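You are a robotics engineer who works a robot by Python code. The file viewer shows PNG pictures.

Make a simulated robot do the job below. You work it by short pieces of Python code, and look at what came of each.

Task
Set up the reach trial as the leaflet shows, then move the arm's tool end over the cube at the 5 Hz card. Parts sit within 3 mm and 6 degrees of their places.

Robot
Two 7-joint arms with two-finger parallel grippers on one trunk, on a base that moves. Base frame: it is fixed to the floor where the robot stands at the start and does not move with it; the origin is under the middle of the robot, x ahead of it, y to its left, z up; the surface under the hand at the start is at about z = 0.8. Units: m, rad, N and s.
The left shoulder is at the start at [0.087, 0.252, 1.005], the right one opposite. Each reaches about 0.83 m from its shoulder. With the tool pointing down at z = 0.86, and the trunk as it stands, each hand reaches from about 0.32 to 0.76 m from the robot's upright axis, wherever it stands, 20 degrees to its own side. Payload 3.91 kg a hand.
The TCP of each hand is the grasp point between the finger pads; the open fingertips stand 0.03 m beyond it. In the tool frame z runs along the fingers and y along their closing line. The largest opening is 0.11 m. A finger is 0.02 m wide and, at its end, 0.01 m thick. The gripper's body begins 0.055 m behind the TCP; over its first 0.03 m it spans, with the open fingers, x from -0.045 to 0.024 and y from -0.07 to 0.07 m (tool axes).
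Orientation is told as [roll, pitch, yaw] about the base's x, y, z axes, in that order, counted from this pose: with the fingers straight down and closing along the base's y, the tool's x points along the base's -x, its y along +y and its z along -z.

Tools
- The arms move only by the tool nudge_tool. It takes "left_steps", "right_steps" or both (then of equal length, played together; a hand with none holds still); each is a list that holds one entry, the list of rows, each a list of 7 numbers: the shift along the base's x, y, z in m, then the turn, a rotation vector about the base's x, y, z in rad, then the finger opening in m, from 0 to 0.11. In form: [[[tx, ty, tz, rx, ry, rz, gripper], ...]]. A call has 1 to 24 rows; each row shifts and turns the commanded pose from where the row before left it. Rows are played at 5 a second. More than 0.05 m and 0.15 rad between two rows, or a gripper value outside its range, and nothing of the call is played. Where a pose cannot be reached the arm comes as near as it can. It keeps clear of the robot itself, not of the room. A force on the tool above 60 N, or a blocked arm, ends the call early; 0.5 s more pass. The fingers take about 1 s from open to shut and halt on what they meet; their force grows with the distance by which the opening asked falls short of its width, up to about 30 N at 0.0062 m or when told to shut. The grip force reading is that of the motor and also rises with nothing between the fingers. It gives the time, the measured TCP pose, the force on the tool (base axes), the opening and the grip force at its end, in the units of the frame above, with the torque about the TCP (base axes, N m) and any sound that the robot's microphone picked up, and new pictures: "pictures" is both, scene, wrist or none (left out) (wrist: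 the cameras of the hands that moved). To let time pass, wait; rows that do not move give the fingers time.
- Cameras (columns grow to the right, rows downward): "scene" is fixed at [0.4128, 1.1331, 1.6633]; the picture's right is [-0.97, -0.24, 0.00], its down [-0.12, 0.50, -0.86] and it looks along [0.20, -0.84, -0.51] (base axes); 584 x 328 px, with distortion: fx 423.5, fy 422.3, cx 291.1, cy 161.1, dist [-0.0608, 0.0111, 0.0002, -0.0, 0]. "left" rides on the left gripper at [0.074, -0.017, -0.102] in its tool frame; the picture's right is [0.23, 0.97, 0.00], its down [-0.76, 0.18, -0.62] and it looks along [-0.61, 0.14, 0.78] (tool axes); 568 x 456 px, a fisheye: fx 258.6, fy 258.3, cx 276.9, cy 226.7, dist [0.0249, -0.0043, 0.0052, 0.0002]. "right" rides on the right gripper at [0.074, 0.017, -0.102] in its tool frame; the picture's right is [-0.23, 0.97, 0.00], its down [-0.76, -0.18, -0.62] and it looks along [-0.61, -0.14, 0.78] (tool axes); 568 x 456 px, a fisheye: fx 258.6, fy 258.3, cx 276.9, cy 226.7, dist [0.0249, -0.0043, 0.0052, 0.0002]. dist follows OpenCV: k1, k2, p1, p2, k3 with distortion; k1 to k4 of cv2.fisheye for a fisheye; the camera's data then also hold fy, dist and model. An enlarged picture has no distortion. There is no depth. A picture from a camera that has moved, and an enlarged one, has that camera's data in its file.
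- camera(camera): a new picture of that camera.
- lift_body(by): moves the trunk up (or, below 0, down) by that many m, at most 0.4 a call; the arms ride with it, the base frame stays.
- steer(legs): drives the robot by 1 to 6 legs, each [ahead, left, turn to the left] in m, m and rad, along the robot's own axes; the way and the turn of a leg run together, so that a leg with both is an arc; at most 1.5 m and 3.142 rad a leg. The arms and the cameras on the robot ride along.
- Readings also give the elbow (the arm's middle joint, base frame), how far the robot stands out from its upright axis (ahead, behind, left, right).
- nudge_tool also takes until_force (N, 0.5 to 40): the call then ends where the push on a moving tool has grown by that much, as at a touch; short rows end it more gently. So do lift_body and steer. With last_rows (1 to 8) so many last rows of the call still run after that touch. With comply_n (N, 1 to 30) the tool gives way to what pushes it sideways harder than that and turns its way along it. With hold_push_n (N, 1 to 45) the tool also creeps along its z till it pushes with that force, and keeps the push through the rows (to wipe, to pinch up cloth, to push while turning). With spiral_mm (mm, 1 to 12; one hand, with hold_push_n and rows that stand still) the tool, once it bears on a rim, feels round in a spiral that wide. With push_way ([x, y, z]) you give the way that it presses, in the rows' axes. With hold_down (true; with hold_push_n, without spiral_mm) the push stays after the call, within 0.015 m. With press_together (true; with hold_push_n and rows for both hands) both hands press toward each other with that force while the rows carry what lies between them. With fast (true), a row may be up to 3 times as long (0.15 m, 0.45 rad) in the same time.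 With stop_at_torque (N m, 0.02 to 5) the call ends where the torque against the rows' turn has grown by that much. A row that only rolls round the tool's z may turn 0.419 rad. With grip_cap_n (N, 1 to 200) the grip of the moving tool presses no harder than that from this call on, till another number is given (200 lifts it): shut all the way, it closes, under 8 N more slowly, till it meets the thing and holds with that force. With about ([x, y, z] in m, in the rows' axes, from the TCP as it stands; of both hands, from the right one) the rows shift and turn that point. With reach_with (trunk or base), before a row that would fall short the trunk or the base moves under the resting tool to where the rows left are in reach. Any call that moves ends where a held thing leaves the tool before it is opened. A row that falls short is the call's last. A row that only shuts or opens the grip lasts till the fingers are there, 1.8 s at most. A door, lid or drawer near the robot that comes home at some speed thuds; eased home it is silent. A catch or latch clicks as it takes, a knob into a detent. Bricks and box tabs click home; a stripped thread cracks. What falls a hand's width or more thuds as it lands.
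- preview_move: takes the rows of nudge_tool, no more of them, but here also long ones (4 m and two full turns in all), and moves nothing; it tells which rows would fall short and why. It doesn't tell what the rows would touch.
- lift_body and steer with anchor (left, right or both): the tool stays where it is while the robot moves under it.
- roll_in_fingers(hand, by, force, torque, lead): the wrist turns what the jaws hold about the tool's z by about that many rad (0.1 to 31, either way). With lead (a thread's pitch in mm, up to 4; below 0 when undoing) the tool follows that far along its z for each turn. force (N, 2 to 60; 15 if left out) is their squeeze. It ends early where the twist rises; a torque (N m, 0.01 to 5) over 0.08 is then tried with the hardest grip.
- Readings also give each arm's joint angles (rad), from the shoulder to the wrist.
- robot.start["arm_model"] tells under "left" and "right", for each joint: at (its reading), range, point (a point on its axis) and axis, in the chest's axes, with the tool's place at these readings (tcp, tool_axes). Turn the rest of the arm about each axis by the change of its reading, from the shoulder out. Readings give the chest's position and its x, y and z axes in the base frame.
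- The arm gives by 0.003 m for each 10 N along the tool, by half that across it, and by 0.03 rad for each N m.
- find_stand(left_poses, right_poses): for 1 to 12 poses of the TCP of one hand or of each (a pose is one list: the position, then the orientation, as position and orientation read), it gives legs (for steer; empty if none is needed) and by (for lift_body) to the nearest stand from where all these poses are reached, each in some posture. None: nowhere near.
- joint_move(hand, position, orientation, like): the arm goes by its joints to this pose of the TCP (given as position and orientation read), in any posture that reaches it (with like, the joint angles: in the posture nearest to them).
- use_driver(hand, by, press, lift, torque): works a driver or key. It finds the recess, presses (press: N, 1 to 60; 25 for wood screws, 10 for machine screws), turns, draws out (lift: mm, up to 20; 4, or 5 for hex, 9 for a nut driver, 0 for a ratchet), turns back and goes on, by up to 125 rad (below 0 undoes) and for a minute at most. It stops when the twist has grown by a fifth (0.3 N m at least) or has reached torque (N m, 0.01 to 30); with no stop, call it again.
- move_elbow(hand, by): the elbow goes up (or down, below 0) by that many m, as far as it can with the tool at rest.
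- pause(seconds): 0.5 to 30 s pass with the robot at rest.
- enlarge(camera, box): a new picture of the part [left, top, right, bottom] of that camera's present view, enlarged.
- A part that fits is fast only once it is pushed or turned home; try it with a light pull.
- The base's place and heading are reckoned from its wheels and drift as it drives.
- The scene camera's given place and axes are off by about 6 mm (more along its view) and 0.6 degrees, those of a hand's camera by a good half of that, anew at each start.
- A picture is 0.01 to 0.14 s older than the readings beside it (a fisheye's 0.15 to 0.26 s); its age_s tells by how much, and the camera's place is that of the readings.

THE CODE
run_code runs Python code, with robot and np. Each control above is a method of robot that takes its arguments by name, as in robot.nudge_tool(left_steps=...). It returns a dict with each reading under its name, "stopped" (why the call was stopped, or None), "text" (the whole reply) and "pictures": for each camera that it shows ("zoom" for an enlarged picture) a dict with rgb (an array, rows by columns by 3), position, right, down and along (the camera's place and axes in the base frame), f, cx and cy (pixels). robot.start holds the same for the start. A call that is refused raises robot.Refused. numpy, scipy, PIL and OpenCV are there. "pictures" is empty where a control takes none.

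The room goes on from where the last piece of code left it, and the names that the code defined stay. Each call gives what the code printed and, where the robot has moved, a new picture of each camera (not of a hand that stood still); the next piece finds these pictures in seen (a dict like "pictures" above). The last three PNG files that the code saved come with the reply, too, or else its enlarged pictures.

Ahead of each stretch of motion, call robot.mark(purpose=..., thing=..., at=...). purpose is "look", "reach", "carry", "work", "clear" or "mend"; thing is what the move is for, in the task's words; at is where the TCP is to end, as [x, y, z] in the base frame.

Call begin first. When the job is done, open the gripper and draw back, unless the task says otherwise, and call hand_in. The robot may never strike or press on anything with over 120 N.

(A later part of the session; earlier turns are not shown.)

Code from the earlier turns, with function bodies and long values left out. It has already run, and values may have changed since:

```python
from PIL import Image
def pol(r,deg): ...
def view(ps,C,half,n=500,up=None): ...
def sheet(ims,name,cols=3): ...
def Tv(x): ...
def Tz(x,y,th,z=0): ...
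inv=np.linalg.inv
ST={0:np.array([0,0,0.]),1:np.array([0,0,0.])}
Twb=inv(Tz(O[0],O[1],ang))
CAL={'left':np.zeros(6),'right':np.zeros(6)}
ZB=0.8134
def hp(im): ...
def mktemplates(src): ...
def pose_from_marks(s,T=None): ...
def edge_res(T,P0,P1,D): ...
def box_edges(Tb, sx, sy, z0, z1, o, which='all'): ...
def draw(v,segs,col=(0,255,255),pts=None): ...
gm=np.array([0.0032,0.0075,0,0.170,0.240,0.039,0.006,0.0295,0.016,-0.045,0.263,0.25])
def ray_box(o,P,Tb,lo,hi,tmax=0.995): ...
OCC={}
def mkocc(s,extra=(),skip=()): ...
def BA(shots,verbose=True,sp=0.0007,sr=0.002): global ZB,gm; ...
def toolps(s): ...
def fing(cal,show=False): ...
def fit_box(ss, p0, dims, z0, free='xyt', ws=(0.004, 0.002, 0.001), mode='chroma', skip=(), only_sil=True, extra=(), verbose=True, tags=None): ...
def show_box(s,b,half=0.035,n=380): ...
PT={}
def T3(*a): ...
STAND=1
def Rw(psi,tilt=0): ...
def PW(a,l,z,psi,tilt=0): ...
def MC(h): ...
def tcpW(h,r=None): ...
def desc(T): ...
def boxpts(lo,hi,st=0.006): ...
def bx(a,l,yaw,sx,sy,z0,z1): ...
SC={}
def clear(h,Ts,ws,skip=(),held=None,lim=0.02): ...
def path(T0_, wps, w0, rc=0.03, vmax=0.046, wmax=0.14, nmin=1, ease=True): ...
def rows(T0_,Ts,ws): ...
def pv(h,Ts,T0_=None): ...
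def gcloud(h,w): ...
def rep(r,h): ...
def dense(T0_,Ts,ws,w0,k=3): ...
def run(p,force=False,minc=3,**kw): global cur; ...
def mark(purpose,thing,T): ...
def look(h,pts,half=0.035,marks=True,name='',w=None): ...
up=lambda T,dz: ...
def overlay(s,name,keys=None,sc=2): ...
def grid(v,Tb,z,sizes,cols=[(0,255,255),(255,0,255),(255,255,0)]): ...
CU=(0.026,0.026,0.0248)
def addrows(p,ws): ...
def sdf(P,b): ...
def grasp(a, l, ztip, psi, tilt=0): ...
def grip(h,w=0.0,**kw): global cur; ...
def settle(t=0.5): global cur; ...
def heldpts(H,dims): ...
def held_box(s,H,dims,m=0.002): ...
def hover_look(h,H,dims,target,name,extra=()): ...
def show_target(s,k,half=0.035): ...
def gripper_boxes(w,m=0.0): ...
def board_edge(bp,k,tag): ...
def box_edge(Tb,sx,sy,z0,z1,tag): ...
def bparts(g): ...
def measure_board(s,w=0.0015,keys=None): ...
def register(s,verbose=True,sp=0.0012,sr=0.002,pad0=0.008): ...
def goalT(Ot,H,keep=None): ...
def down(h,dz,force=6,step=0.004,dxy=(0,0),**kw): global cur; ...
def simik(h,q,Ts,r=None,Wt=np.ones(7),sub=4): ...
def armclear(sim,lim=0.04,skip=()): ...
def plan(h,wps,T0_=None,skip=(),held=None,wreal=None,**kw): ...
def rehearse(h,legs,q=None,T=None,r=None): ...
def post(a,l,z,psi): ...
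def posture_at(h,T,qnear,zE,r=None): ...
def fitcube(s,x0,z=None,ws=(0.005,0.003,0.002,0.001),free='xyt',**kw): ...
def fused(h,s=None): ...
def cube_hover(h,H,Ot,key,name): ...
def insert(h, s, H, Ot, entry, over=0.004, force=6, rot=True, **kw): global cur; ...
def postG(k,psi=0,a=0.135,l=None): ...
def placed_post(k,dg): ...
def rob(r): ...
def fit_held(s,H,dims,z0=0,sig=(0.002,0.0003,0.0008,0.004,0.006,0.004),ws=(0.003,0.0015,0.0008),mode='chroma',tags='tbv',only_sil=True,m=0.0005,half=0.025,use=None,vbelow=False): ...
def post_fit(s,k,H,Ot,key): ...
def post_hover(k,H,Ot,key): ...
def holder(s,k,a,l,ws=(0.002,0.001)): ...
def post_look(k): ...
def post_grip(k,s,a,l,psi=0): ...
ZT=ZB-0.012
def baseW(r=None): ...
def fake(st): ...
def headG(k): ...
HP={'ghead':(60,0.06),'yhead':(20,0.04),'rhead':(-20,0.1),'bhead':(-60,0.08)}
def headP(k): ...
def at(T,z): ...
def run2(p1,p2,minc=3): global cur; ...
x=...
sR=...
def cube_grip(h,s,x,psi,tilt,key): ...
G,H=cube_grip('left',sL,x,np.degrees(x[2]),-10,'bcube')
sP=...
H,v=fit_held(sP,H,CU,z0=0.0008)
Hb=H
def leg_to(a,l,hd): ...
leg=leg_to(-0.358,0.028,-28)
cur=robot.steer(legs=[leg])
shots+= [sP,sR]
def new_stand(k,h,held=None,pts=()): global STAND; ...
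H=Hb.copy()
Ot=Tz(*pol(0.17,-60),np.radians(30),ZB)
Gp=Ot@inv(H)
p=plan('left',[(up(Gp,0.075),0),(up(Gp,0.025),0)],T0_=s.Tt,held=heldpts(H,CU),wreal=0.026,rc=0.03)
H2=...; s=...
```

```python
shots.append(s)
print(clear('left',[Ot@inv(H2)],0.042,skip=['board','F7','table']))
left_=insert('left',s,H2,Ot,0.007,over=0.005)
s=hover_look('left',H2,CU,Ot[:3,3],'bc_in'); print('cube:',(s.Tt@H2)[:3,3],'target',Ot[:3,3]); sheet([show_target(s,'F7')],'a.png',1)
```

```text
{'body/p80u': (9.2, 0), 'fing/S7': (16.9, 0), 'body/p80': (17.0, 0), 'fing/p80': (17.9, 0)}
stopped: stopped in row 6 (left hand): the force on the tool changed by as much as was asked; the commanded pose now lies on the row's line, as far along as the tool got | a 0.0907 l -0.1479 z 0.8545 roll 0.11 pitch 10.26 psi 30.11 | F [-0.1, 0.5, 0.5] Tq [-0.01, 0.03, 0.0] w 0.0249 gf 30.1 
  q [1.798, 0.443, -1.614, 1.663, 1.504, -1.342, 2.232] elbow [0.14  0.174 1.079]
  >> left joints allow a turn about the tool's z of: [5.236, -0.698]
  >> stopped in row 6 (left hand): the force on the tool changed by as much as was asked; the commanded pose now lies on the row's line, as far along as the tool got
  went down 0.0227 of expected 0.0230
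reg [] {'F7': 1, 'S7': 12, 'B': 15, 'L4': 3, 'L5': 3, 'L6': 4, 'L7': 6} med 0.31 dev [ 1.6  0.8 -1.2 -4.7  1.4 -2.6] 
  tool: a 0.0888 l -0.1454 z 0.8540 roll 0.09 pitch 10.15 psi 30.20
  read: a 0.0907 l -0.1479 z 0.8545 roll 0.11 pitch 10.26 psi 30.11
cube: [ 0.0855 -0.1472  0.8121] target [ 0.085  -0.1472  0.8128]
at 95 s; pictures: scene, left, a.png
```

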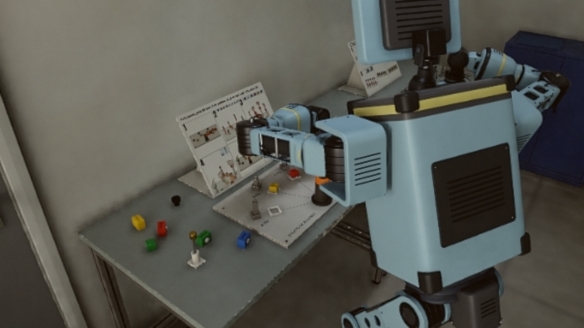

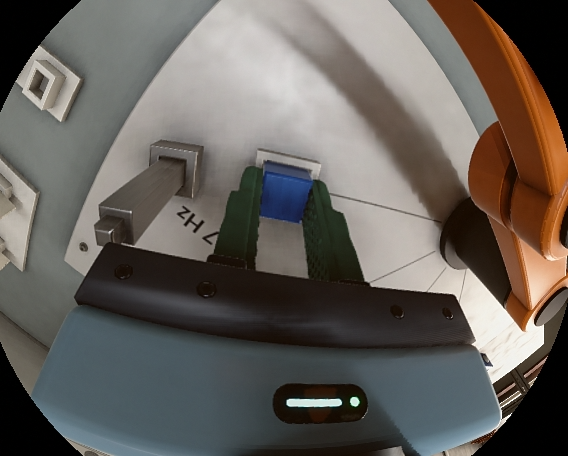

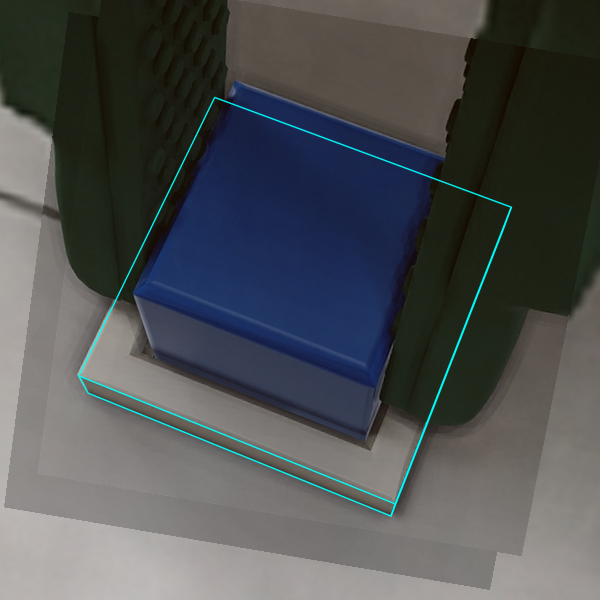

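```python
shots.append(s); T_=s.Tt.copy(); mark('clear','blue cube',up(T_,0.08)); grip('left',0.042)
def placed_cube(k,dg):
    SC[k]=bx(*pol(0.17,dg),dg,0.026,0.026,ZB,ZB+0.026); OCC[k]=[(SC[k][0],SC[k][1]-0.001,SC[k][2]+0.001)]
placed_cube('bcube',-60)
SC['gcube']=bx(0.273,0.491,-24.5,0.026,0.026,ZT,ZT+0.026)
Gg=grasp(0.273,0.491,ZT+0.0098,-24.5); mark('reach','green cube',Gg)
p=plan('left',[(up(T_,0.085),0.042),(PW(0.17,0.15,0.95,5,-4),0.046),(up(Gg,0.10),0.046),(up(Gg,0.045),0.046)],T0_=T_,rc=0.035)
if run(p):
    settle(); s=look('left',[[0.273,0.491,0.815],[0.304,0.426,0.815],[0.17,0.378,0.815],[0.386,0.452,0.815],[0.39,0.305,0.815]],name='gc_h'); register(s); print(desc(fused('left')))
    x,b=fitcube(s,(0.273,0.491,np.radians(-24.5))); sheet([show_box(s,b,0.035,500)],'a.png',1)
```

```text
stopped: None | a 0.0907 l -0.1479 z 0.8544 roll 0.11 pitch 10.26 psi 30.11 | F [0.7, 0.0, -0.8] Tq [0.01, 0.02, -0.04] w 0.0421 gf 0.1 
  q [1.798, 0.443, -1.614, 1.663, 1.504, -1.342, 2.232] elbow [0.14  0.174 1.079]
  >> left joints allow a turn about the tool's z of: [5.236, -0.698]
19 rows; every row is in reach ; clearance {'fing/bcube': (7.7, 0), 'fing/F7': (11.6, 0), 'body/p80u': (16.8, 0), 'fing/p80': (17.6, 0), 'fing/board': (18.4, 0), 'fing/S7': (18.9, 0)} arm {} elbow end [-0.026  0.513  1.148] tight joints {}
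stopped: None | a 0.2764 l 0.4896 z 0.8850 roll -0.34 pitch 0.23 psi -24.72 | F [-0.2, -0.2, 0.7] Tq [0.02, -0.01, 0.0] w 0.0457 gf 0.1 
  q [1.731, 1.653, -1.536, 1.337, 1.66, -1.335, -0.262] elbow [-0.022  0.509  1.147]
  >> left joints allow a turn about the tool's z of: [2.618, -3.142]
reg [] {'B': 6} med 0.12 dev [-0.  -0.2 -0.1  0.1  0.  -0.1] 
  tool: a 0.2745 l 0.4897 z 0.8852 roll -0.24 pitch 0.48 psi -24.65
a 0.2755 l 0.4897 z 0.8858 roll -0.30 pitch 0.33 psi -24.66
[0.2736 0.4901] -23.5 [0.026  0.026  0.024  0.8016] n 31 med 0.74
at 100 s; pictures: scene, left, a.png
```

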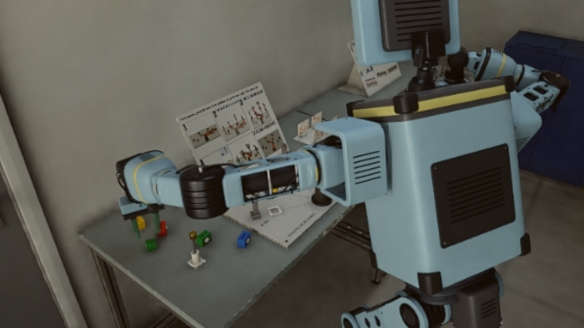

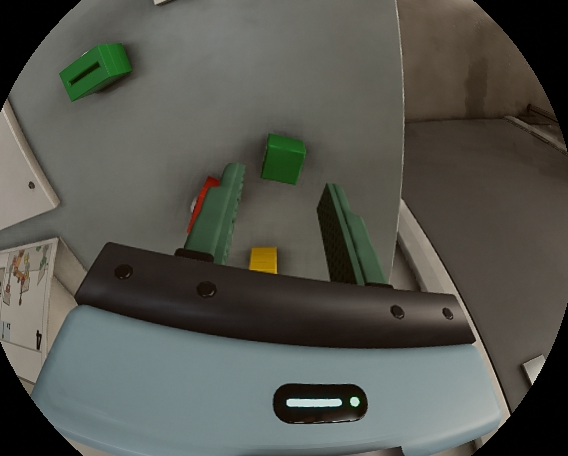

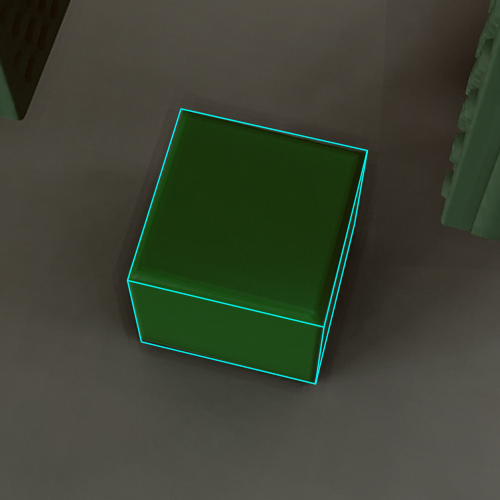

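```python
s.Tt[2,3]+=0.0006; s.T=s.Tt@MC('left'); x,b=fitcube(s,x)
def cube_grip(h,s,x,psi,tilt,key):
    G=grasp(x[0],x[1],ZT+0.0098,psi,tilt); p=plan(h,[(G,0.046)],T0_=s.Tt,vmax=0.025,nmin=3)
    if not run(p): return None
    settle(); s2=look(h,[[x[0],x[1],0.815]],marks=False); s2.Tt=G; s2.T=G@MC(h); print(desc(fused(h)),'|',desc(G))
    x2,b=fitcube(s2,x,ws=(0.003,0.002,0.001),free='xy'); sheet([show_box(s2,b,0.035,400)],'b.png',1)
    H=inv(G)@Tz(x2[0],x2[1],np.radians(psi),ZT); print('in hand',H[:3,3])
    if np.linalg.norm(x2[:2]-x[:2])<0.003 and 0.022<grip(h)<0.028:
        H[1,3]=0; SC.pop(key); return G,H
G,H=cube_grip('left',s,x,np.degrees(x[2]),0,'gcube')
Ot=Tz(*pol(0.17,60),np.radians(-30),ZB); Gp=Ot@inv(H); mark('carry','green cube',Gp)
p=plan('left',[(up(G,0.075),0),(PW(0.205,0.33,0.945,-26),0),(at(Gp,0.95),0),(up(Gp,0.025),0)],T0_=G,held=heldpts(H,CU),wreal=0.026,rc=0.03,skip=['table'])
if run(p): s,H2=cube_hover('left',H,Ot,'F4','gc_4')
```

```text
[0.2738 0.4901] -23.9 [0.026  0.026  0.024  0.8016] n 31 med 0.60
3 rows; every row is in reach ; clearance {'fing/gcube': (9.4, 5), 'fing/table': (9.7, 8)} arm {} elbow end [-0.014  0.506  1.142] tight joints {}
stopped: None | a 0.2746 l 0.4916 z 0.8404 roll -0.00 pitch -0.17 psi -23.57 | F [-0.9, 0.3, 0.7] Tq [0.01, 0.0, 0.01] w 0.0457 gf 0.0 
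  q [1.653, 1.618, -1.604, 1.302, 1.703, -1.185, -0.26] elbow [-0.012  0.506  1.14 ]
  >> left joints allow a turn about the tool's z of: [2.618, -3.142]
a 0.2741 l 0.4909 z 0.8402 roll -0.11 pitch -0.27 psi -23.61 | a 0.2738 l 0.4901 z 0.8406 roll 0.00 pitch 0.00 psi -23.86
[0.2744 0.4895] -23.9 [0.026  0.026  0.024  0.8016] n 30 med 0.49
in hand [-0.0008 -0.0003  0.0398]
stopped: None | a 0.2744 l 0.4914 z 0.8407 roll 0.00 pitch -0.29 psi -23.57 | F [0.6, -0.6, 0.9] Tq [0.0, 0.0, 0.0] w 0.025 gf 29.8 
  q [1.653, 1.618, -1.604, 1.304, 1.703, -1.185, -0.258] elbow [-0.012  0.506  1.14 ]
  >> left joints allow a turn about the tool's z of: [2.618, -3.142]
13 rows; every row is in reach ; clearance {'held/F4': (17.9, 38)} arm {} elbow end [0.054 0.451 1.113] tight joints {4: 0.08}
stopped: None | a 0.0837 l 0.1473 z 0.8760 roll 0.23 pitch 0.06 psi -30.10 | F [-0.2, -0.6, -0.3] Tq [0.02, 0.01, 0.01] w 0.025 gf 30.5 
  q [1.677, 1.344, -1.506, 2.407, 1.311, -1.45, 1.047] elbow [0.052 0.451 1.112]
  >> left joints allow a turn about the tool's z of: [4.014, -1.92]
reg ['4', 'C', 'l7'] {'F4': 1, 'S4': 9, 'F7': 3, 'S7': 9, 'B': 29, 'L4': 8, 'L5': 8, 'L6': 6, 'L7': 5} med 0.47 dev [-0.3 -0.6 -2.1 -1.2  1.5  0.4] 
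  tool: a 0.0820 l 0.1495 z 0.8766 roll 0.37 pitch -0.07 psi -29.99
  read: a 0.0841 l 0.1474 z 0.8759 roll 0.23 pitch 0.06 psi -30.10
held [ 0.4  0.1 -0.7  0.  -1.1  0.2] [(('t', 0), 6), (('b', 1), 6), (('v', 1), 5), (('b', 2), 1), (('t', 3), 6)] med 0.25
cube: [0.0832 0.1492 0.8362] target [0.085  0.1472 0.8128]
at 106 s; pictures: scene, left, b.png, a.png
```

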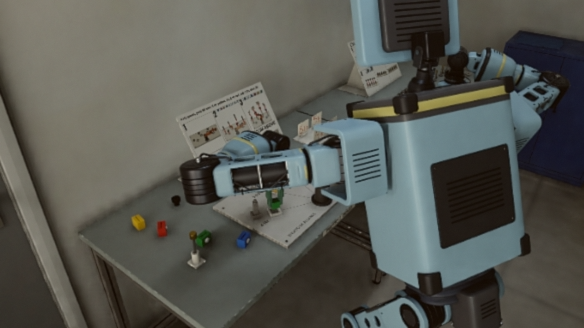

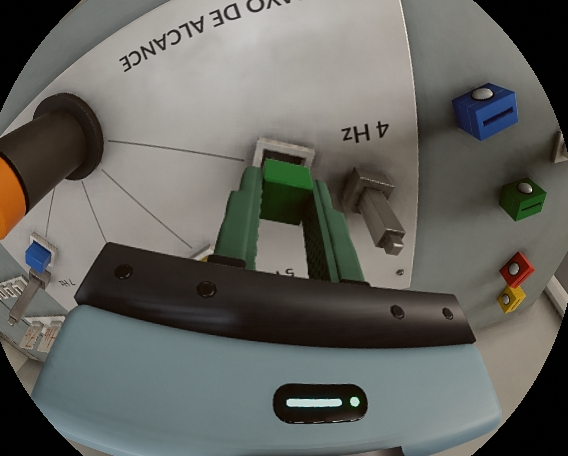

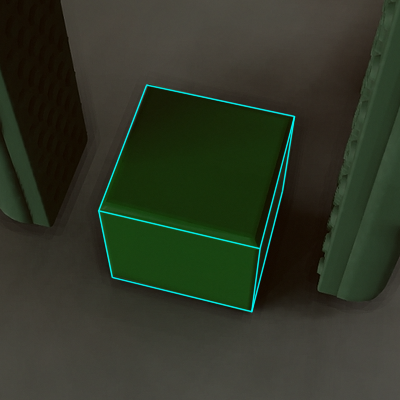

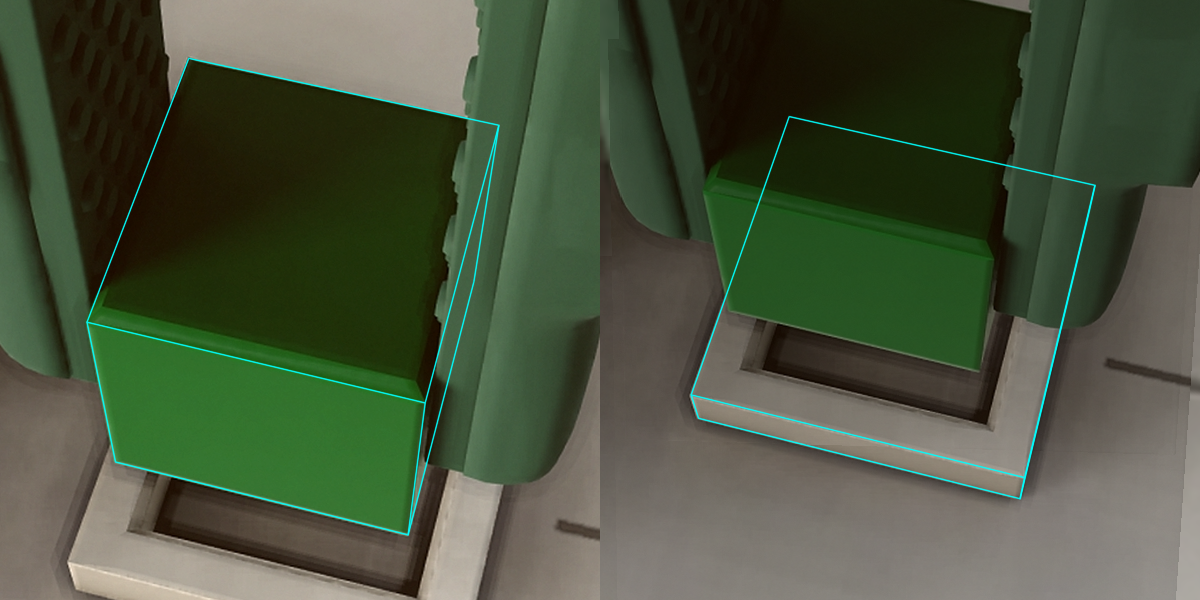

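```python
shots.append(s)
left_=insert('left',s,H2,Ot,0.007,over=0.005)
s=hover_look('left',H2,CU,Ot[:3,3],'gc_in',extra=[[0.072,0.309,0.815],[0.17,0.378,0.815],[0.304,0.426,0.815],[0.386,0.452,0.815]]); print('cube:',(s.Tt@H2)[:3,3],'target',Ot[:3,3])
HD=(0.024,0.04,0.03); ims=[show_box(s,bparts(gm)['F4'],0.035,380)]
for k in ['bhead','ghead','rhead','yhead']:
    x,b=fit_box([s],PT[k][:3],HD,ZT,'xyt',ws=(0.003,0.002,0.001)); ims.append(show_box(s,b))
sheet(ims,'a.png',3)
```

```text
stopped: stopped in row 6 (left hand): the force on the tool changed by as much as was asked; the commanded pose now lies on the row's line, as far along as the tool got | a 0.0863 l 0.1464 z 0.8521 roll -0.06 pitch 0.11 psi -30.05 | F [0.7, 0.1, 0.0] Tq [0.0, -0.01, -0.01] w 0.025 gf 29.7 
  q [1.623, 1.325, -1.529, 2.367, 1.255, -1.4, 1.037] elbow [0.058 0.445 1.104]
  >> left joints allow a turn about the tool's z of: [4.014, -1.92]
  >> stopped in row 6 (left hand): the force on the tool changed by as much as was asked; the commanded pose now lies on the row's line, as far along as the tool got
  went down 0.0238 of expected 0.0233
reg ['4', 'C', 'l7'] {'F4': 1, 'S4': 6, 'F7': 3, 'S7': 10, 'B': 23, 'L4': 8, 'L5': 8, 'L6': 5, 'L7': 5} med 0.48 dev [ 1.6  0.  -2.6 -1.4  1.6  0.4] 
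  tool: a 0.0850 l 0.1479 z 0.8529 roll -0.08 pitch 0.11 psi -30.00
  read: a 0.0863 l 0.1464 z 0.8521 roll -0.06 pitch 0.11 psi -30.05
cube: [0.0859 0.1474 0.8124] target [0.085  0.1472 0.8128]
[0.0719 0.309 ] 15.4 [0.024  0.04   0.03   0.8008] n 35 med 0.58
[0.1697 0.3777] 2.0 [0.024  0.04   0.03   0.8008] n 35 med 0.46
[0.3035 0.4262] 51.3 [0.024  0.04   0.03   0.8008] n 35 med 0.53
[0.3843 0.451 ] 83.2 [0.024  0.04   0.03   0.8008] n 29 med 0.96
at 108 s; pictures: scene, left, a.png
```

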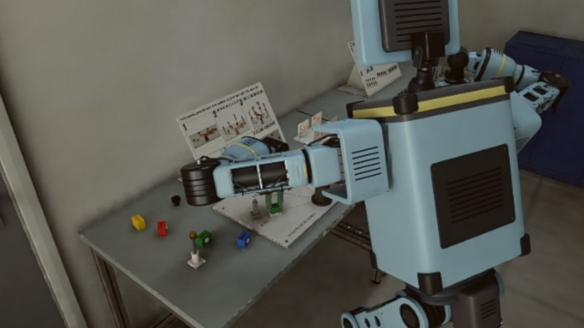

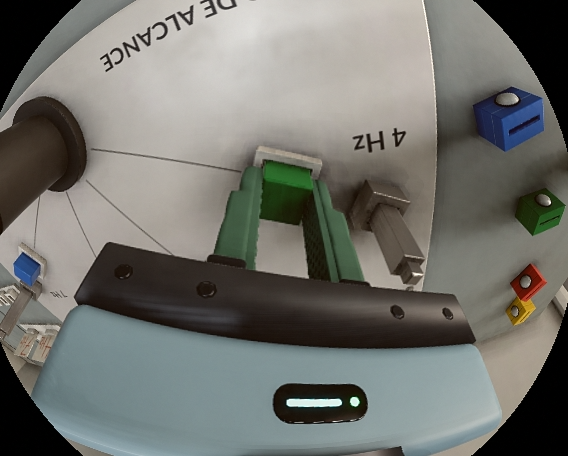

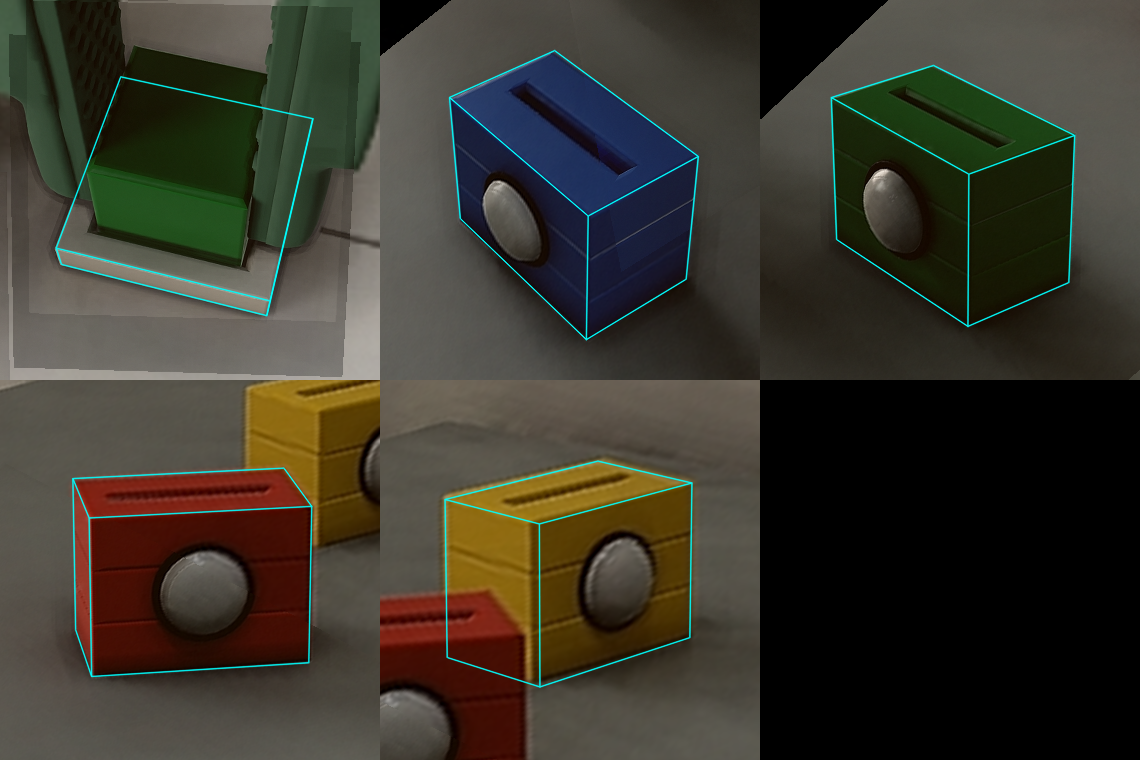

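```python
shots.append(s); T_=s.Tt.copy(); mark('clear','green cube',up(T_,0.07)); grip('left',0.042); placed_cube('gcube',60)
def headG(x): return PW(x[0],x[1],ZT+0.038,np.degrees(x[2]))
def head_look(k):
    settle(); x0=PT[k]; s=look('left',[[x0[0],x0[1],0.816,0.03]],name=k+'_h'); register(s); F=fused('left'); print(desc(F))
    if sum(len(e[2]) for e in s.eo)<25: s.Tt=F; s.T=F@MC('left')
    x,b=fit_box([s],x0[:3],HD,ZT,'xyt',ws=(0.004,0.002,0.001)); fit_box([s],x[:3],HD,ZT,'xytz',ws=(0.001,))
    sheet([show_box(s,b,0.035,500)],'a.png',1); return s,x
G=headG(PT['bhead']); mark('reach','blue head',G)
p=plan('left',[(at(T_,0.935),0.042),(at(G,0.935),0.058),(up(G,0.045),0.058)],T0_=T_,rc=0.03)
if run(p): s,x=head_look('bhead')
```

```text
stopped: None | a 0.0861 l 0.1465 z 0.8518 roll -0.06 pitch 0.11 psi -30.05 | F [-0.6, -0.2, -0.1] Tq [0.01, -0.03, 0.03] w 0.0419 gf 0.1 
  q [1.623, 1.323, -1.529, 2.368, 1.253, -1.401, 1.04] elbow [0.056 0.447 1.102]
  >> left joints allow a turn about the tool's z of: [4.014, -1.92]
10 rows; every row is in reach ; clearance {'fing/gcube': (7.5, 0), 'fing/F4': (11.5, 0), 'fing/p60': (17.0, 3), 'fing/board': (18.3, 0), 'fing/S4': (18.6, 0)} arm {} elbow end [-0.105  0.541  1.175] tight joints {4: 0.02}
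stopped: None | a 0.0723 l 0.3078 z 0.8823 roll -0.34 pitch -0.23 psi 15.90 | F [0.2, -0.2, 0.3] Tq [-0.01, -0.03, -0.02] w 0.0576 gf 0.0 
  q [1.672, 1.922, -1.604, 2.424, 1.37, -1.239, 1.307] elbow [-0.102  0.541  1.176]
  >> left joints allow a turn about the tool's z of: [4.189, -1.745]
reg ['4', '5'] {'F4': 2, 'S4': 13, 'F5': 3, 'S5': 13, 'B': 6, 'L4': 5, 'L5': 1} med 0.20 dev [ 1.8  1.6 -0.5  0.   1.2 -0.7] 
  tool: a 0.0717 l 0.3096 z 0.8831 roll -0.36 pitch -0.09 psi 15.90
a 0.0726 l 0.3078 z 0.8823 roll -0.35 pitch -0.18 psi 15.89
[0.0722 0.3094] 16.3 [0.024  0.04   0.03   0.8008] n 35 med 0.14
[0.0722 0.3094] 16.3 [0.024  0.04   0.03   0.8008] n 36 med 0.15
at 111 s; pictures: scene, left, a.png
```

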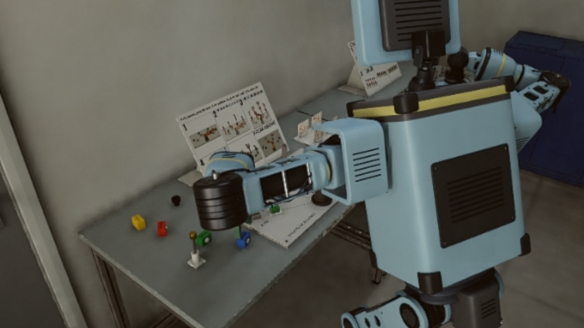

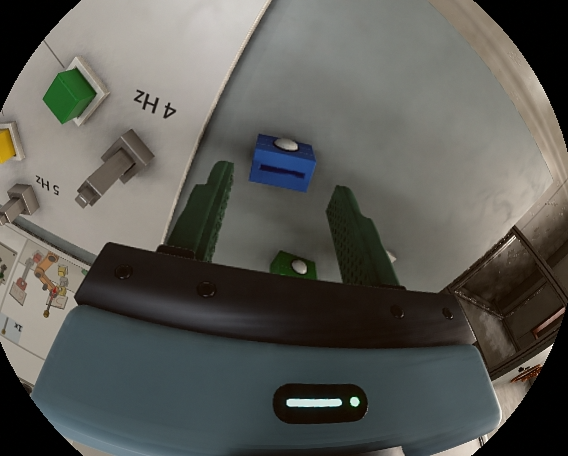

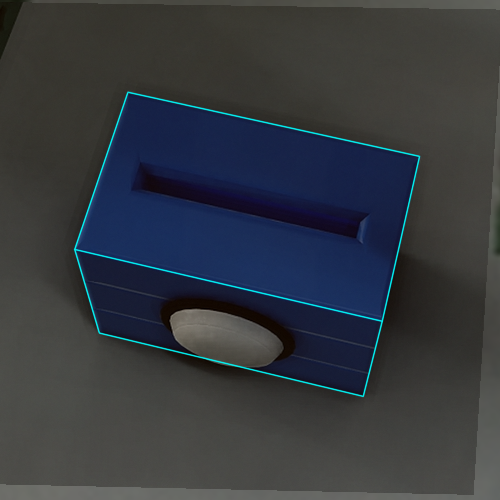

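```python
PK={'ghead':'p60','yhead':'p40','rhead':'p100','bhead':'p80'}
def head_grip(k,s,x):
    G=headG(x); p=plan('left',[(G,0.058)],T0_=s.Tt,vmax=0.025,nmin=3)
    if not run(p): return None
    settle(); s2=look('left',[[x[0],x[1],0.816,0.03]],marks=False); s2.Tt=G; s2.T=G@MC('left'); print(desc(fused('left')),'|',desc(G))
    x2,b=fit_box([s2],x[:3],HD,ZT,'xy',ws=(0.003,0.002,0.001)); sheet([show_box(s2,b,0.035,400)],'b.png',1)
    H=inv(G)@Tz(x2[0],x2[1],x[2],ZT); print('in hand',H[:3,3])
    if np.linalg.norm(x2[:2]-x[:2])<0.003 and 0.036<grip('left')<0.042:
        H[1,3]=0; SC.pop(k); return G,H
def head_target(k): dg,h=HP[k]; return Tz(*pol(0.235,dg),np.radians(dg),ZB+h)
def head_hover(k,H):
    Ot=head_target(k); dg,h=HP[k]; settle()
    s=hover_look('left',H,HD,Ot[:3,3]-[0,0,0.01],k+'_p',extra=[[*Ot[:2,3],ZB+0.02,0.025],[*(tcpW('left')@H@[0,0,0.015,1])[:3],0.03]])
    H2,v=fit_held(s,H,HD,sig=(0.002,0.0003,0.0008,0.003,0.005,0.003),half=0.03)
    hb=held_box(s,H2,(0.028,0.04,0.03),0.001); own=[n for n in OCC if n.startswith(PK[k])]
    xp,bp_=fit_box([s],(*Ot[:2,3],np.radians(dg)),(0.014,0.014,h-0.0185),ZB+0.018,'xy',ws=(0.002,0.001),mode='edge',tags='v',skip=own,extra=[hb])
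    vt=view(s.ps(),Ot[:3,3]-[0,0,0.005],0.022,600); vt['rgb']=np.clip(vt['rgb'].astype(float)*1.5,0,255).astype(np.uint8)
    draw(vt,[(e[1],e[2]) for e in box_edges(Ot,0.014,0.014,-h+0.017,-0.0005,s.T[:3,3])]); draw(vt,[(e[1],e[2]) for e in box_edges(Ot,0.008,0.008,0,0.0085,s.T[:3,3])],(255,0,255))
    print('head:',(s.Tt@H2)[:3,3],'target',Ot[:3,3],'post fit',xp[:2]); sheet([v,vt],'a.png',2); return s,H2
G,H=head_grip('bhead',s,x)
Ot=head_target('bhead'); Gp=Ot@inv(H); mark('carry','blue head',Gp)
p=plan('left',[(at(G,0.945),0),(PW(0.105,0.0,0.965,-30),0),(up(Gp,0.036),0)],T0_=G,held=heldpts(H,HD),wreal=0.04,rc=0.035,skip=['table'])
if run(p): s,H2=head_hover('bhead',H)
```

```text
3 rows; every row is in reach ; clearance {'fing/table': (7.9, 8), 'fing/bhead': (8.7, 4), 'fing/board': (17.9, 8)} arm {} elbow end [-0.083  0.536  1.169] tight joints {4: 0.1}
stopped: None | a 0.0751 l 0.3079 z 0.8379 roll 0.17 pitch 0.11 psi 16.36 | F [1.2, -0.6, -0.5] Tq [0.02, 0.01, 0.02] w 0.0576 gf 0.1 
  q [1.646, 1.847, -1.737, 2.367, 1.25, -1.14, 1.363] elbow [-0.081  0.537  1.164]
  >> left joints allow a turn about the tool's z of: [4.363, -1.571]
a 0.0733 l 0.3080 z 0.8384 roll 0.11 pitch 0.09 psi 16.31 | a 0.0722 l 0.3094 z 0.8388 roll 0.00 pitch 0.00 psi 16.26
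[0.0722 0.3091] 16.3 [0.024  0.04   0.03   0.8008] n 34 med 0.39
in hand [ 0.0001 -0.0003  0.038 ]
stopped: None | a 0.0750 l 0.3079 z 0.8382 roll 0.17 pitch 0.11 psi 16.25 | F [0.3, -0.6, -0.3] Tq [0.01, 0.0, -0.01] w 0.0395 gf 30.3 
  q [1.646, 1.848, -1.735, 2.367, 1.25, -1.14, 1.361] elbow [-0.081  0.537  1.164]
  >> left joints allow a turn about the tool's z of: [4.363, -1.571]
15 rows; every row is in reach ; clearance {} arm {} elbow end [0.129 0.103 1.127] tight joints {4: 0.03}
stopped: None | a 0.1187 l -0.2065 z 0.9668 roll 0.23 pitch 0.23 psi -60.30 | F [-0.3, -0.1, -1.5] Tq [-0.02, -0.02, 0.03] w 0.0395 gf 30.4 
  q [1.936, 0.218, -1.415, 1.436, 1.466, -1.702, 0.648] elbow [0.133 0.101 1.119]
  >> left joints allow a turn about the tool's z of: [3.665, -2.443]
reg ['6', '7', 'l6', 'l7'] {'F5': 1, 'S5': 4, 'F6': 3, 'S6': 11, 'F7': 15, 'S7': 13, 'B': 18, 'L6': 4, 'L7': 2} med 0.58 dev [-2.  -0.8 -3.8 -1.   1.6  0.5] 
  tool: a 0.1171 l -0.2045 z 0.9685 roll 0.34 pitch 0.19 psi -60.19
  read: a 0.1190 l -0.2062 z 0.9667 roll 0.29 pitch 0.23 psi -60.13
held [ 0.6  0.3 -1.3 -1.1 -1.3  1.5] [(('t', 0), 5), (('b', 1), 9), (('v', 1), 7), (('b', 2), 5), (('t', 3), 9), (('v', 3), 7)] med 0.33
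[ 0.1174 -0.2034] -60.0 [0.014  0.014  0.0615 0.8308] n 22 med 0.12
head: [ 0.1177 -0.2046  0.9292] target [ 0.1175 -0.2035  0.8928] post fit [ 0.1174 -0.2034]
at 118 s; pictures: scene, left, b.png, a.png
```

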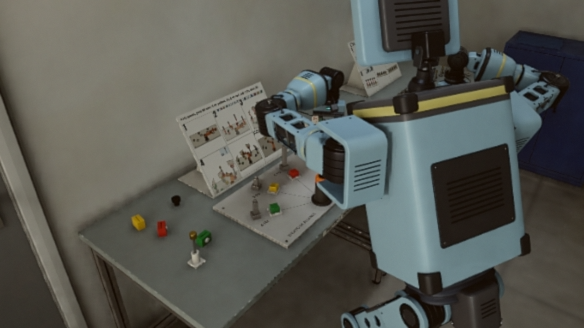

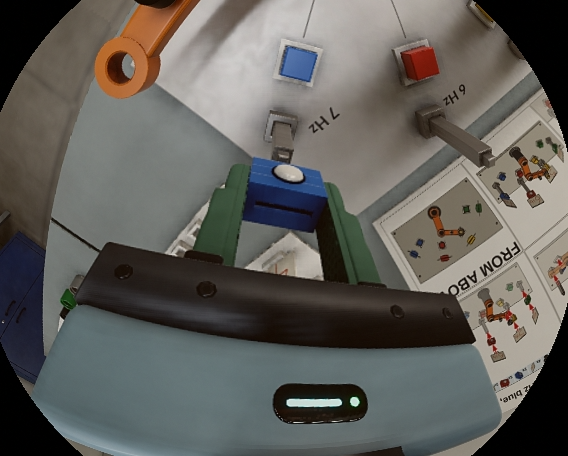

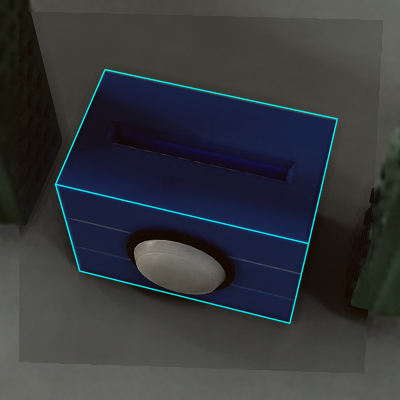

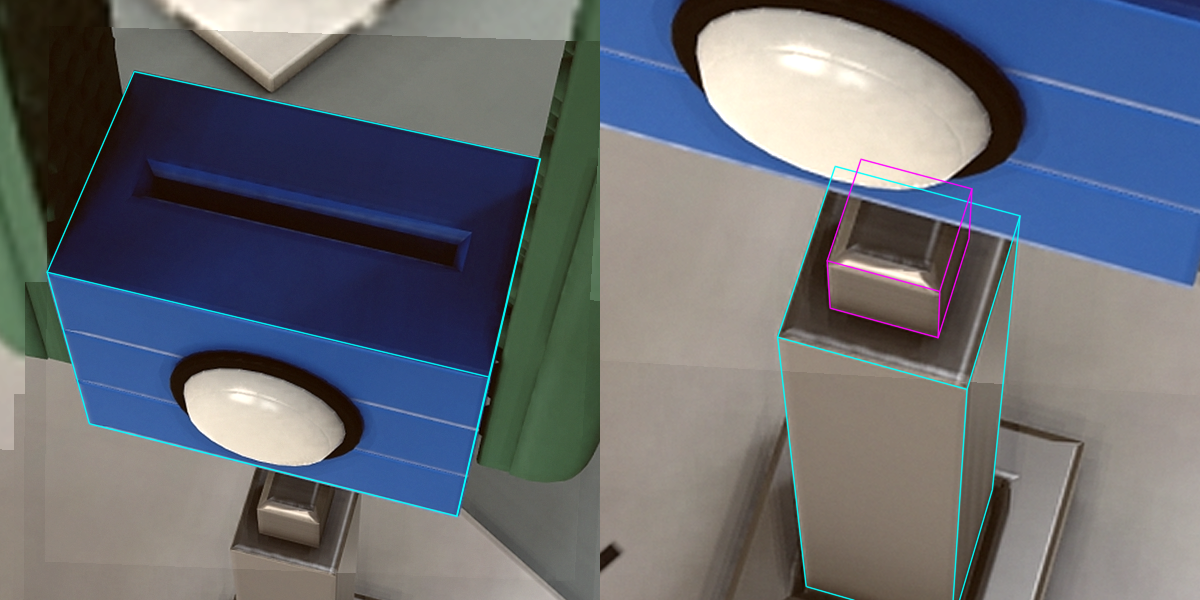

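```python
shots.append(s)
sRing=look('left',[[0,-0.21,0.925,0.025]],marks=False); sRing.T=s.T
def head_put(k,s,H2,force=8):
    Ot=head_target(k); left_=insert('left',s,H2,Ot,0.009,over=0.005,force=force,rot=False)
    s=hover_look('left',H2,HD,Ot[:3,3]-[0,0,0.02],k+'_in',extra=[[*(tcpW('left')@H2@[0,0,0.015,1])[:3],0.03]])
    H3,v=fit_held(s,H2,HD,sig=(0.002,0.0003,0.0008,0.003,0.01,0.003),half=0.035); print('head:',(s.Tt@H3)[:3,3],'target',Ot[:3,3]); sheet([v],'a.png',1); return s,H3
s,H3=head_put('bhead',s,H2)
```

```text
stopped: stopped in row 9 (left hand): the force on the tool changed by as much as was asked; the commanded pose now lies on the row's line, as far along as the tool got | a 0.1189 l -0.2049 z 0.9306 roll 0.29 pitch 0.23 psi -60.13 | F [0.1, -0.3, 0.3] Tq [-0.03, -0.02, -0.03] w 0.0395 gf 30.7 
  q [1.895, 0.227, -1.461, 1.44, 1.433, -1.639, 0.648] elbow [0.129 0.099 1.105]
  >> left joints allow a turn about the tool's z of: [3.665, -2.443]
  >> heard: snap
  >> stopped in row 9 (left hand): the force on the tool changed by as much as was asked; the commanded pose now lies on the row's line, as far along as the tool got
  went down 0.0361 of expected 0.0364
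reg ['6', '7', 'l6', 'l7'] {'F6': 3, 'S6': 10, 'F7': 15, 'S7': 12, 'B': 17, 'L6': 3, 'L7': 2} med 0.49 dev [-2.4 -1.  -2.9 -2.5  2.3  1.1] 
  tool: a 0.1168 l -0.2036 z 0.9319 roll 0.34 pitch 0.06 psi -60.21
  read: a 0.1189 l -0.2049 z 0.9306 roll 0.29 pitch 0.23 psi -60.13
held [ 0.1  0.1 -0.3 -0.5  2.3  0.9] [(('t', 0), 5), (('b', 1), 9), (('v', 1), 7), (('b', 2), 5), (('t', 3), 9), (('v', 3), 7)] med 0.34
head: [ 0.1177 -0.2038  0.8924] target [ 0.1175 -0.2035  0.8928]
at 120 s; pictures: scene, left, a.png
```

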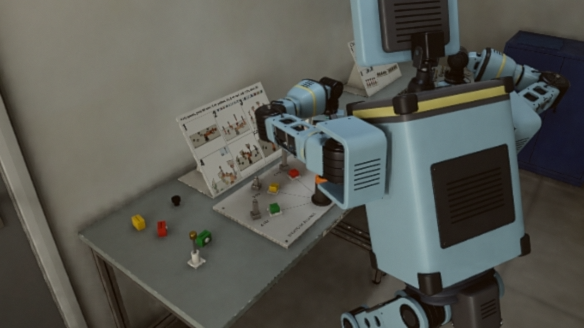

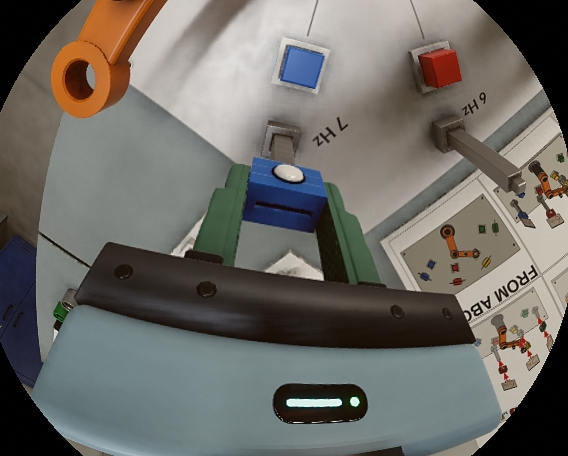

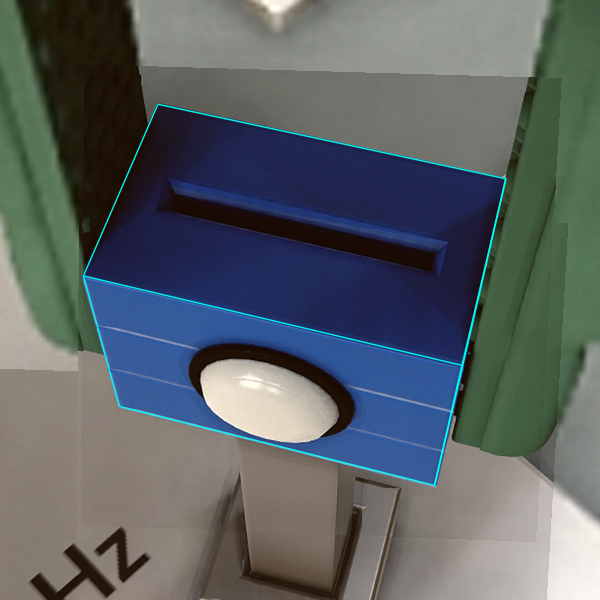

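```python
down('left',0.009,force=20,step=0.003)
z0=cur['left_position'][2]
cur=robot.nudge_tool(left_steps=[[[0,0,0.0015,0,0,0,0],[0,0,0.0015,0,0,0,0],[0,0,0,0,0,0,0],[0,0,0,0,0,0,0],[0,0,0,0,0,0,0]]],until_force=4); rep(cur,'left'); print('rose',cur['left_position'][2]-z0)
s=hover_look('left',H3,HD,Ot[:3,3]-[0,0,0.02],'bh_pull'); print('head:',(s.Tt@H3)[:3,3]); sheet([show_target(s,'S7',0.03)],'a.png',1)
```

```text
stopped: None | a 0.1189 l -0.2049 z 0.9304 roll 0.46 pitch 0.17 psi -60.18 | F [-0.4, 1.7, 17.6] Tq [0.14, 0.07, 0.01] w 0.0395 gf 30.5 
  q [1.894, 0.225, -1.461, 1.436, 1.429, -1.637, 0.644] elbow [0.127 0.101 1.105]
  >> left joints allow a turn about the tool's z of: [3.665, -2.443]
  went down 0.0002
stopped: None | a 0.1192 l -0.2049 z 0.9305 roll 0.23 pitch 0.06 psi -60.13 | F [-0.5, 0.0, 11.2] Tq [0.09, 0.04, 0.01] w 0.0395 gf 29.4 
  q [1.894, 0.225, -1.459, 1.436, 1.431, -1.639, 0.644] elbow [0.131 0.102 1.105]
  >> left joints allow a turn about the tool's z of: [3.665, -2.443]
rose 9.999999999998899e-05
reg ['6', '7', 'l6', 'l7'] {'F6': 2, 'S6': 11, 'F7': 15, 'S7': 12, 'B': 17, 'L6': 3, 'L7': 2} med 0.53 dev [-2.3 -1.1 -3.2 -2.6  1.9  0.3] 
  tool: a 0.1169 l -0.2034 z 0.9320 roll 0.23 pitch -0.02 psi -60.20
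  read: a 0.1192 l -0.2049 z 0.9305 roll 0.23 pitch 0.06 psi -60.13
head: [ 0.1177 -0.2038  0.8924]
at 122 s; pictures: scene, a.png
```

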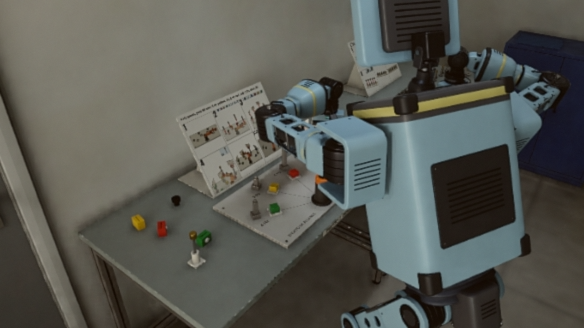

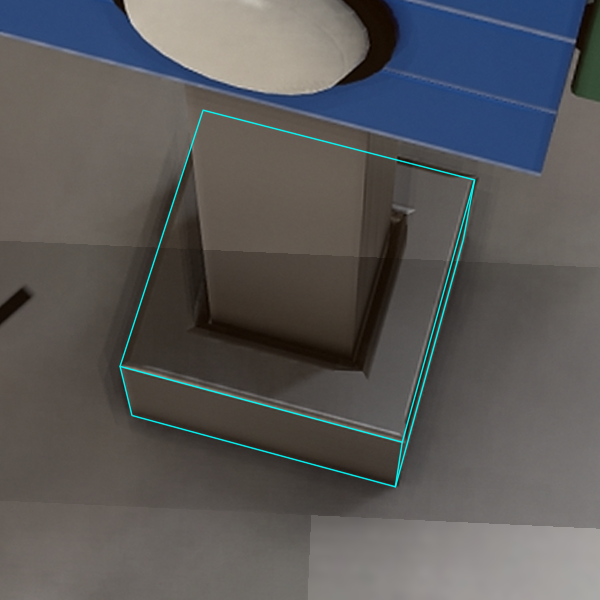

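```python
z0=cur['left_position'][2]
cur=robot.nudge_tool(left_steps=[[[0,0,0.004,0,0,0,0],[0,0,0.0035,0,0,0,0],[0,0,0,0,0,0,0],[0,0,0,0,0,0,0],[0,0,0,0,0,0,0]]]); rep(cur,'left'); print('rose',cur['left_position'][2]-z0)
s=hover_look('left',H3,HD,Ot[:3,3]-[0,0,0.02],'bh_pull'); print('head:',(s.Tt@H3)[:3,3]); sheet([show_target(s,'S7',0.03)],'a.png',1)
```

```text
stopped: None | a 0.1191 l -0.2056 z 0.9307 roll 0.29 pitch 0.17 psi -60.13 | F [0.1, -0.1, 0.0] Tq [0.0, 0.04, 0.0] w 0.0395 gf 30.0 
  q [1.895, 0.225, -1.457, 1.44, 1.431, -1.642, 0.646] elbow [0.131 0.102 1.105]
  >> left joints allow a turn about the tool's z of: [3.665, -2.443]
rose 0.00019999999999997797
reg ['6', '7', 'l6', 'l7'] {'F6': 3, 'S6': 12, 'F7': 15, 'S7': 13, 'B': 17, 'L6': 3, 'L7': 2} med 0.57 dev [-1.  -1.  -3.8 -5.   0.6 -0.3] 
  tool: a 0.1169 l -0.2034 z 0.9331 roll 0.26 pitch 0.04 psi -60.20
  read: a 0.1191 l -0.2056 z 0.9307 roll 0.29 pitch 0.17 psi -60.13
head: [ 0.1177 -0.2037  0.8936]
at 124 s; pictures: scene, a.png
```

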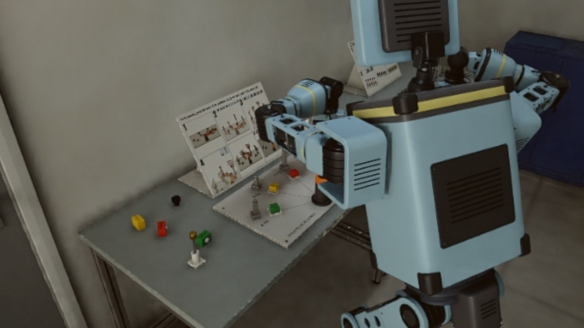

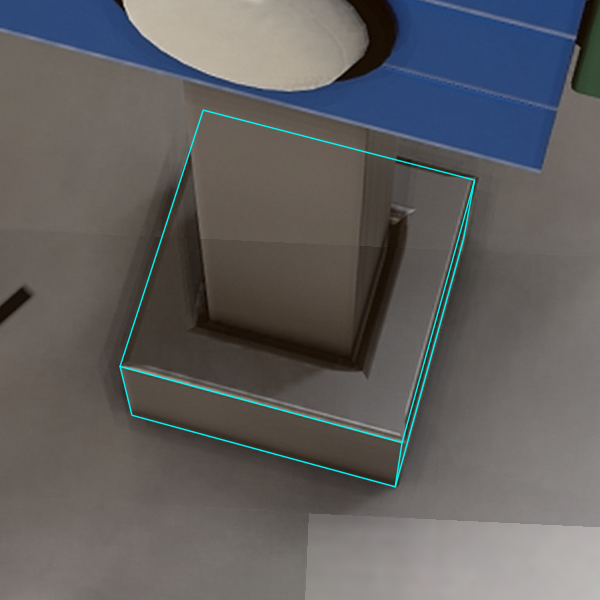

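```python
a7,l7=pol(0.235,-60)
sr=look('right',[[a7,l7,0.895,0.03],[a7,l7,0.83,0.02]],marks=False); print(desc(sr.T@inv(MC('right'))), sr.T[:3,3])
v1=view(sr.ps(),[a7,l7,0.89],0.035,600); v2=view(sr.ps(),[a7,l7,0.84],0.035,600)
sc=shots[0]; z=robot.enlarge(camera='scene',box=[280,125,377,179])['pictures']['zoom']
sheet([v1,v2],'a.png',2); Image.fromarray(z['rgb']).save('b.png')
```

```text
a -0.2144 l -0.4878 z 1.0407 roll 0.19 pitch 0.21 psi -21.16 [-0.2764 -0.4466  1.1425]
at 124 s; pictures: a.png, b.png
```

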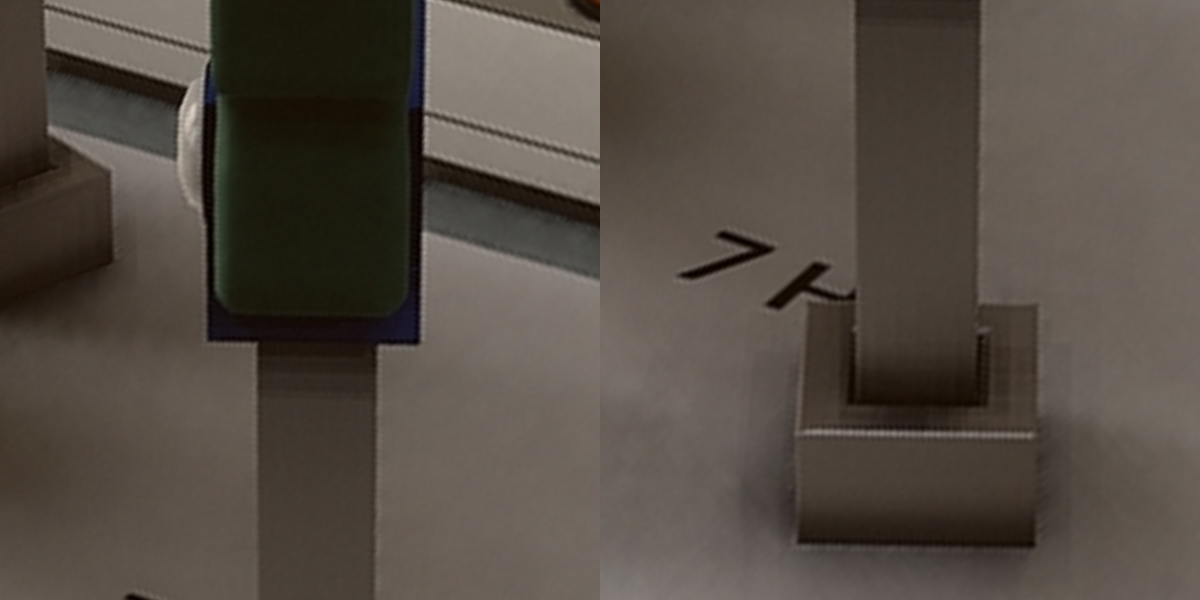

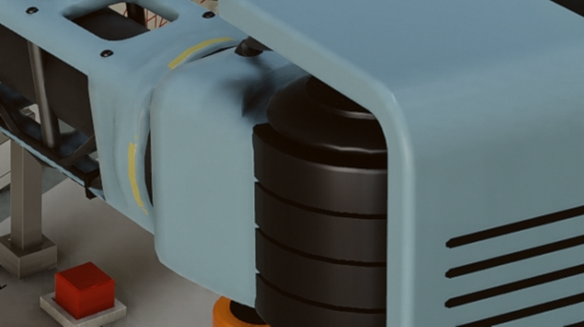

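```python
down('left',0.020,force=30,step=0.005)
s=hover_look('left',H3,HD,Ot[:3,3]-[0,0,0.02],'bh_push'); print('head:',(s.Tt@H3)[:3,3]); sheet([show_target(s,'S7',0.03)],'a.png',1)
```

```text
stopped: stopped in row 4 (left hand): the force on the tool changed by as much as was asked; the commanded pose now lies on the row's line, as far along as the tool got | a 0.1197 l -0.2064 z 0.9300 roll 0.40 pitch -0.23 psi -60.13 | F [0.1, -0.7, 2.0] Tq [-0.13, -0.04, 0.01] w 0.0395 gf 29.6 
  q [1.887, 0.223, -1.45, 1.435, 1.421, -1.644, 0.642] elbow [0.128 0.102 1.102]
  >> left joints allow a turn about the tool's z of: [3.665, -2.443]
  >> stopped in row 4 (left hand): the force on the tool changed by as much as was asked; the commanded pose now lies on the row's line, as far along as the tool got
  went down 0.0007
reg ['6', '7', 'l6', 'l7'] {'F5': 1, 'S5': 6, 'F6': 3, 'S6': 9, 'F7': 14, 'S7': 12, 'B': 17, 'L6': 7, 'L7': 2} med 0.50 dev [-2.2  0.2 -1.6  1.2  0.9 -0.2] 
  tool: a 0.1178 l -0.2053 z 0.9316 roll 0.21 pitch 0.10 psi -60.20
  read: a 0.1197 l -0.2064 z 0.9300 roll 0.40 pitch -0.23 psi -60.13
head: [ 0.1186 -0.2055  0.8921]
at 125 s; pictures: scene, a.png
```

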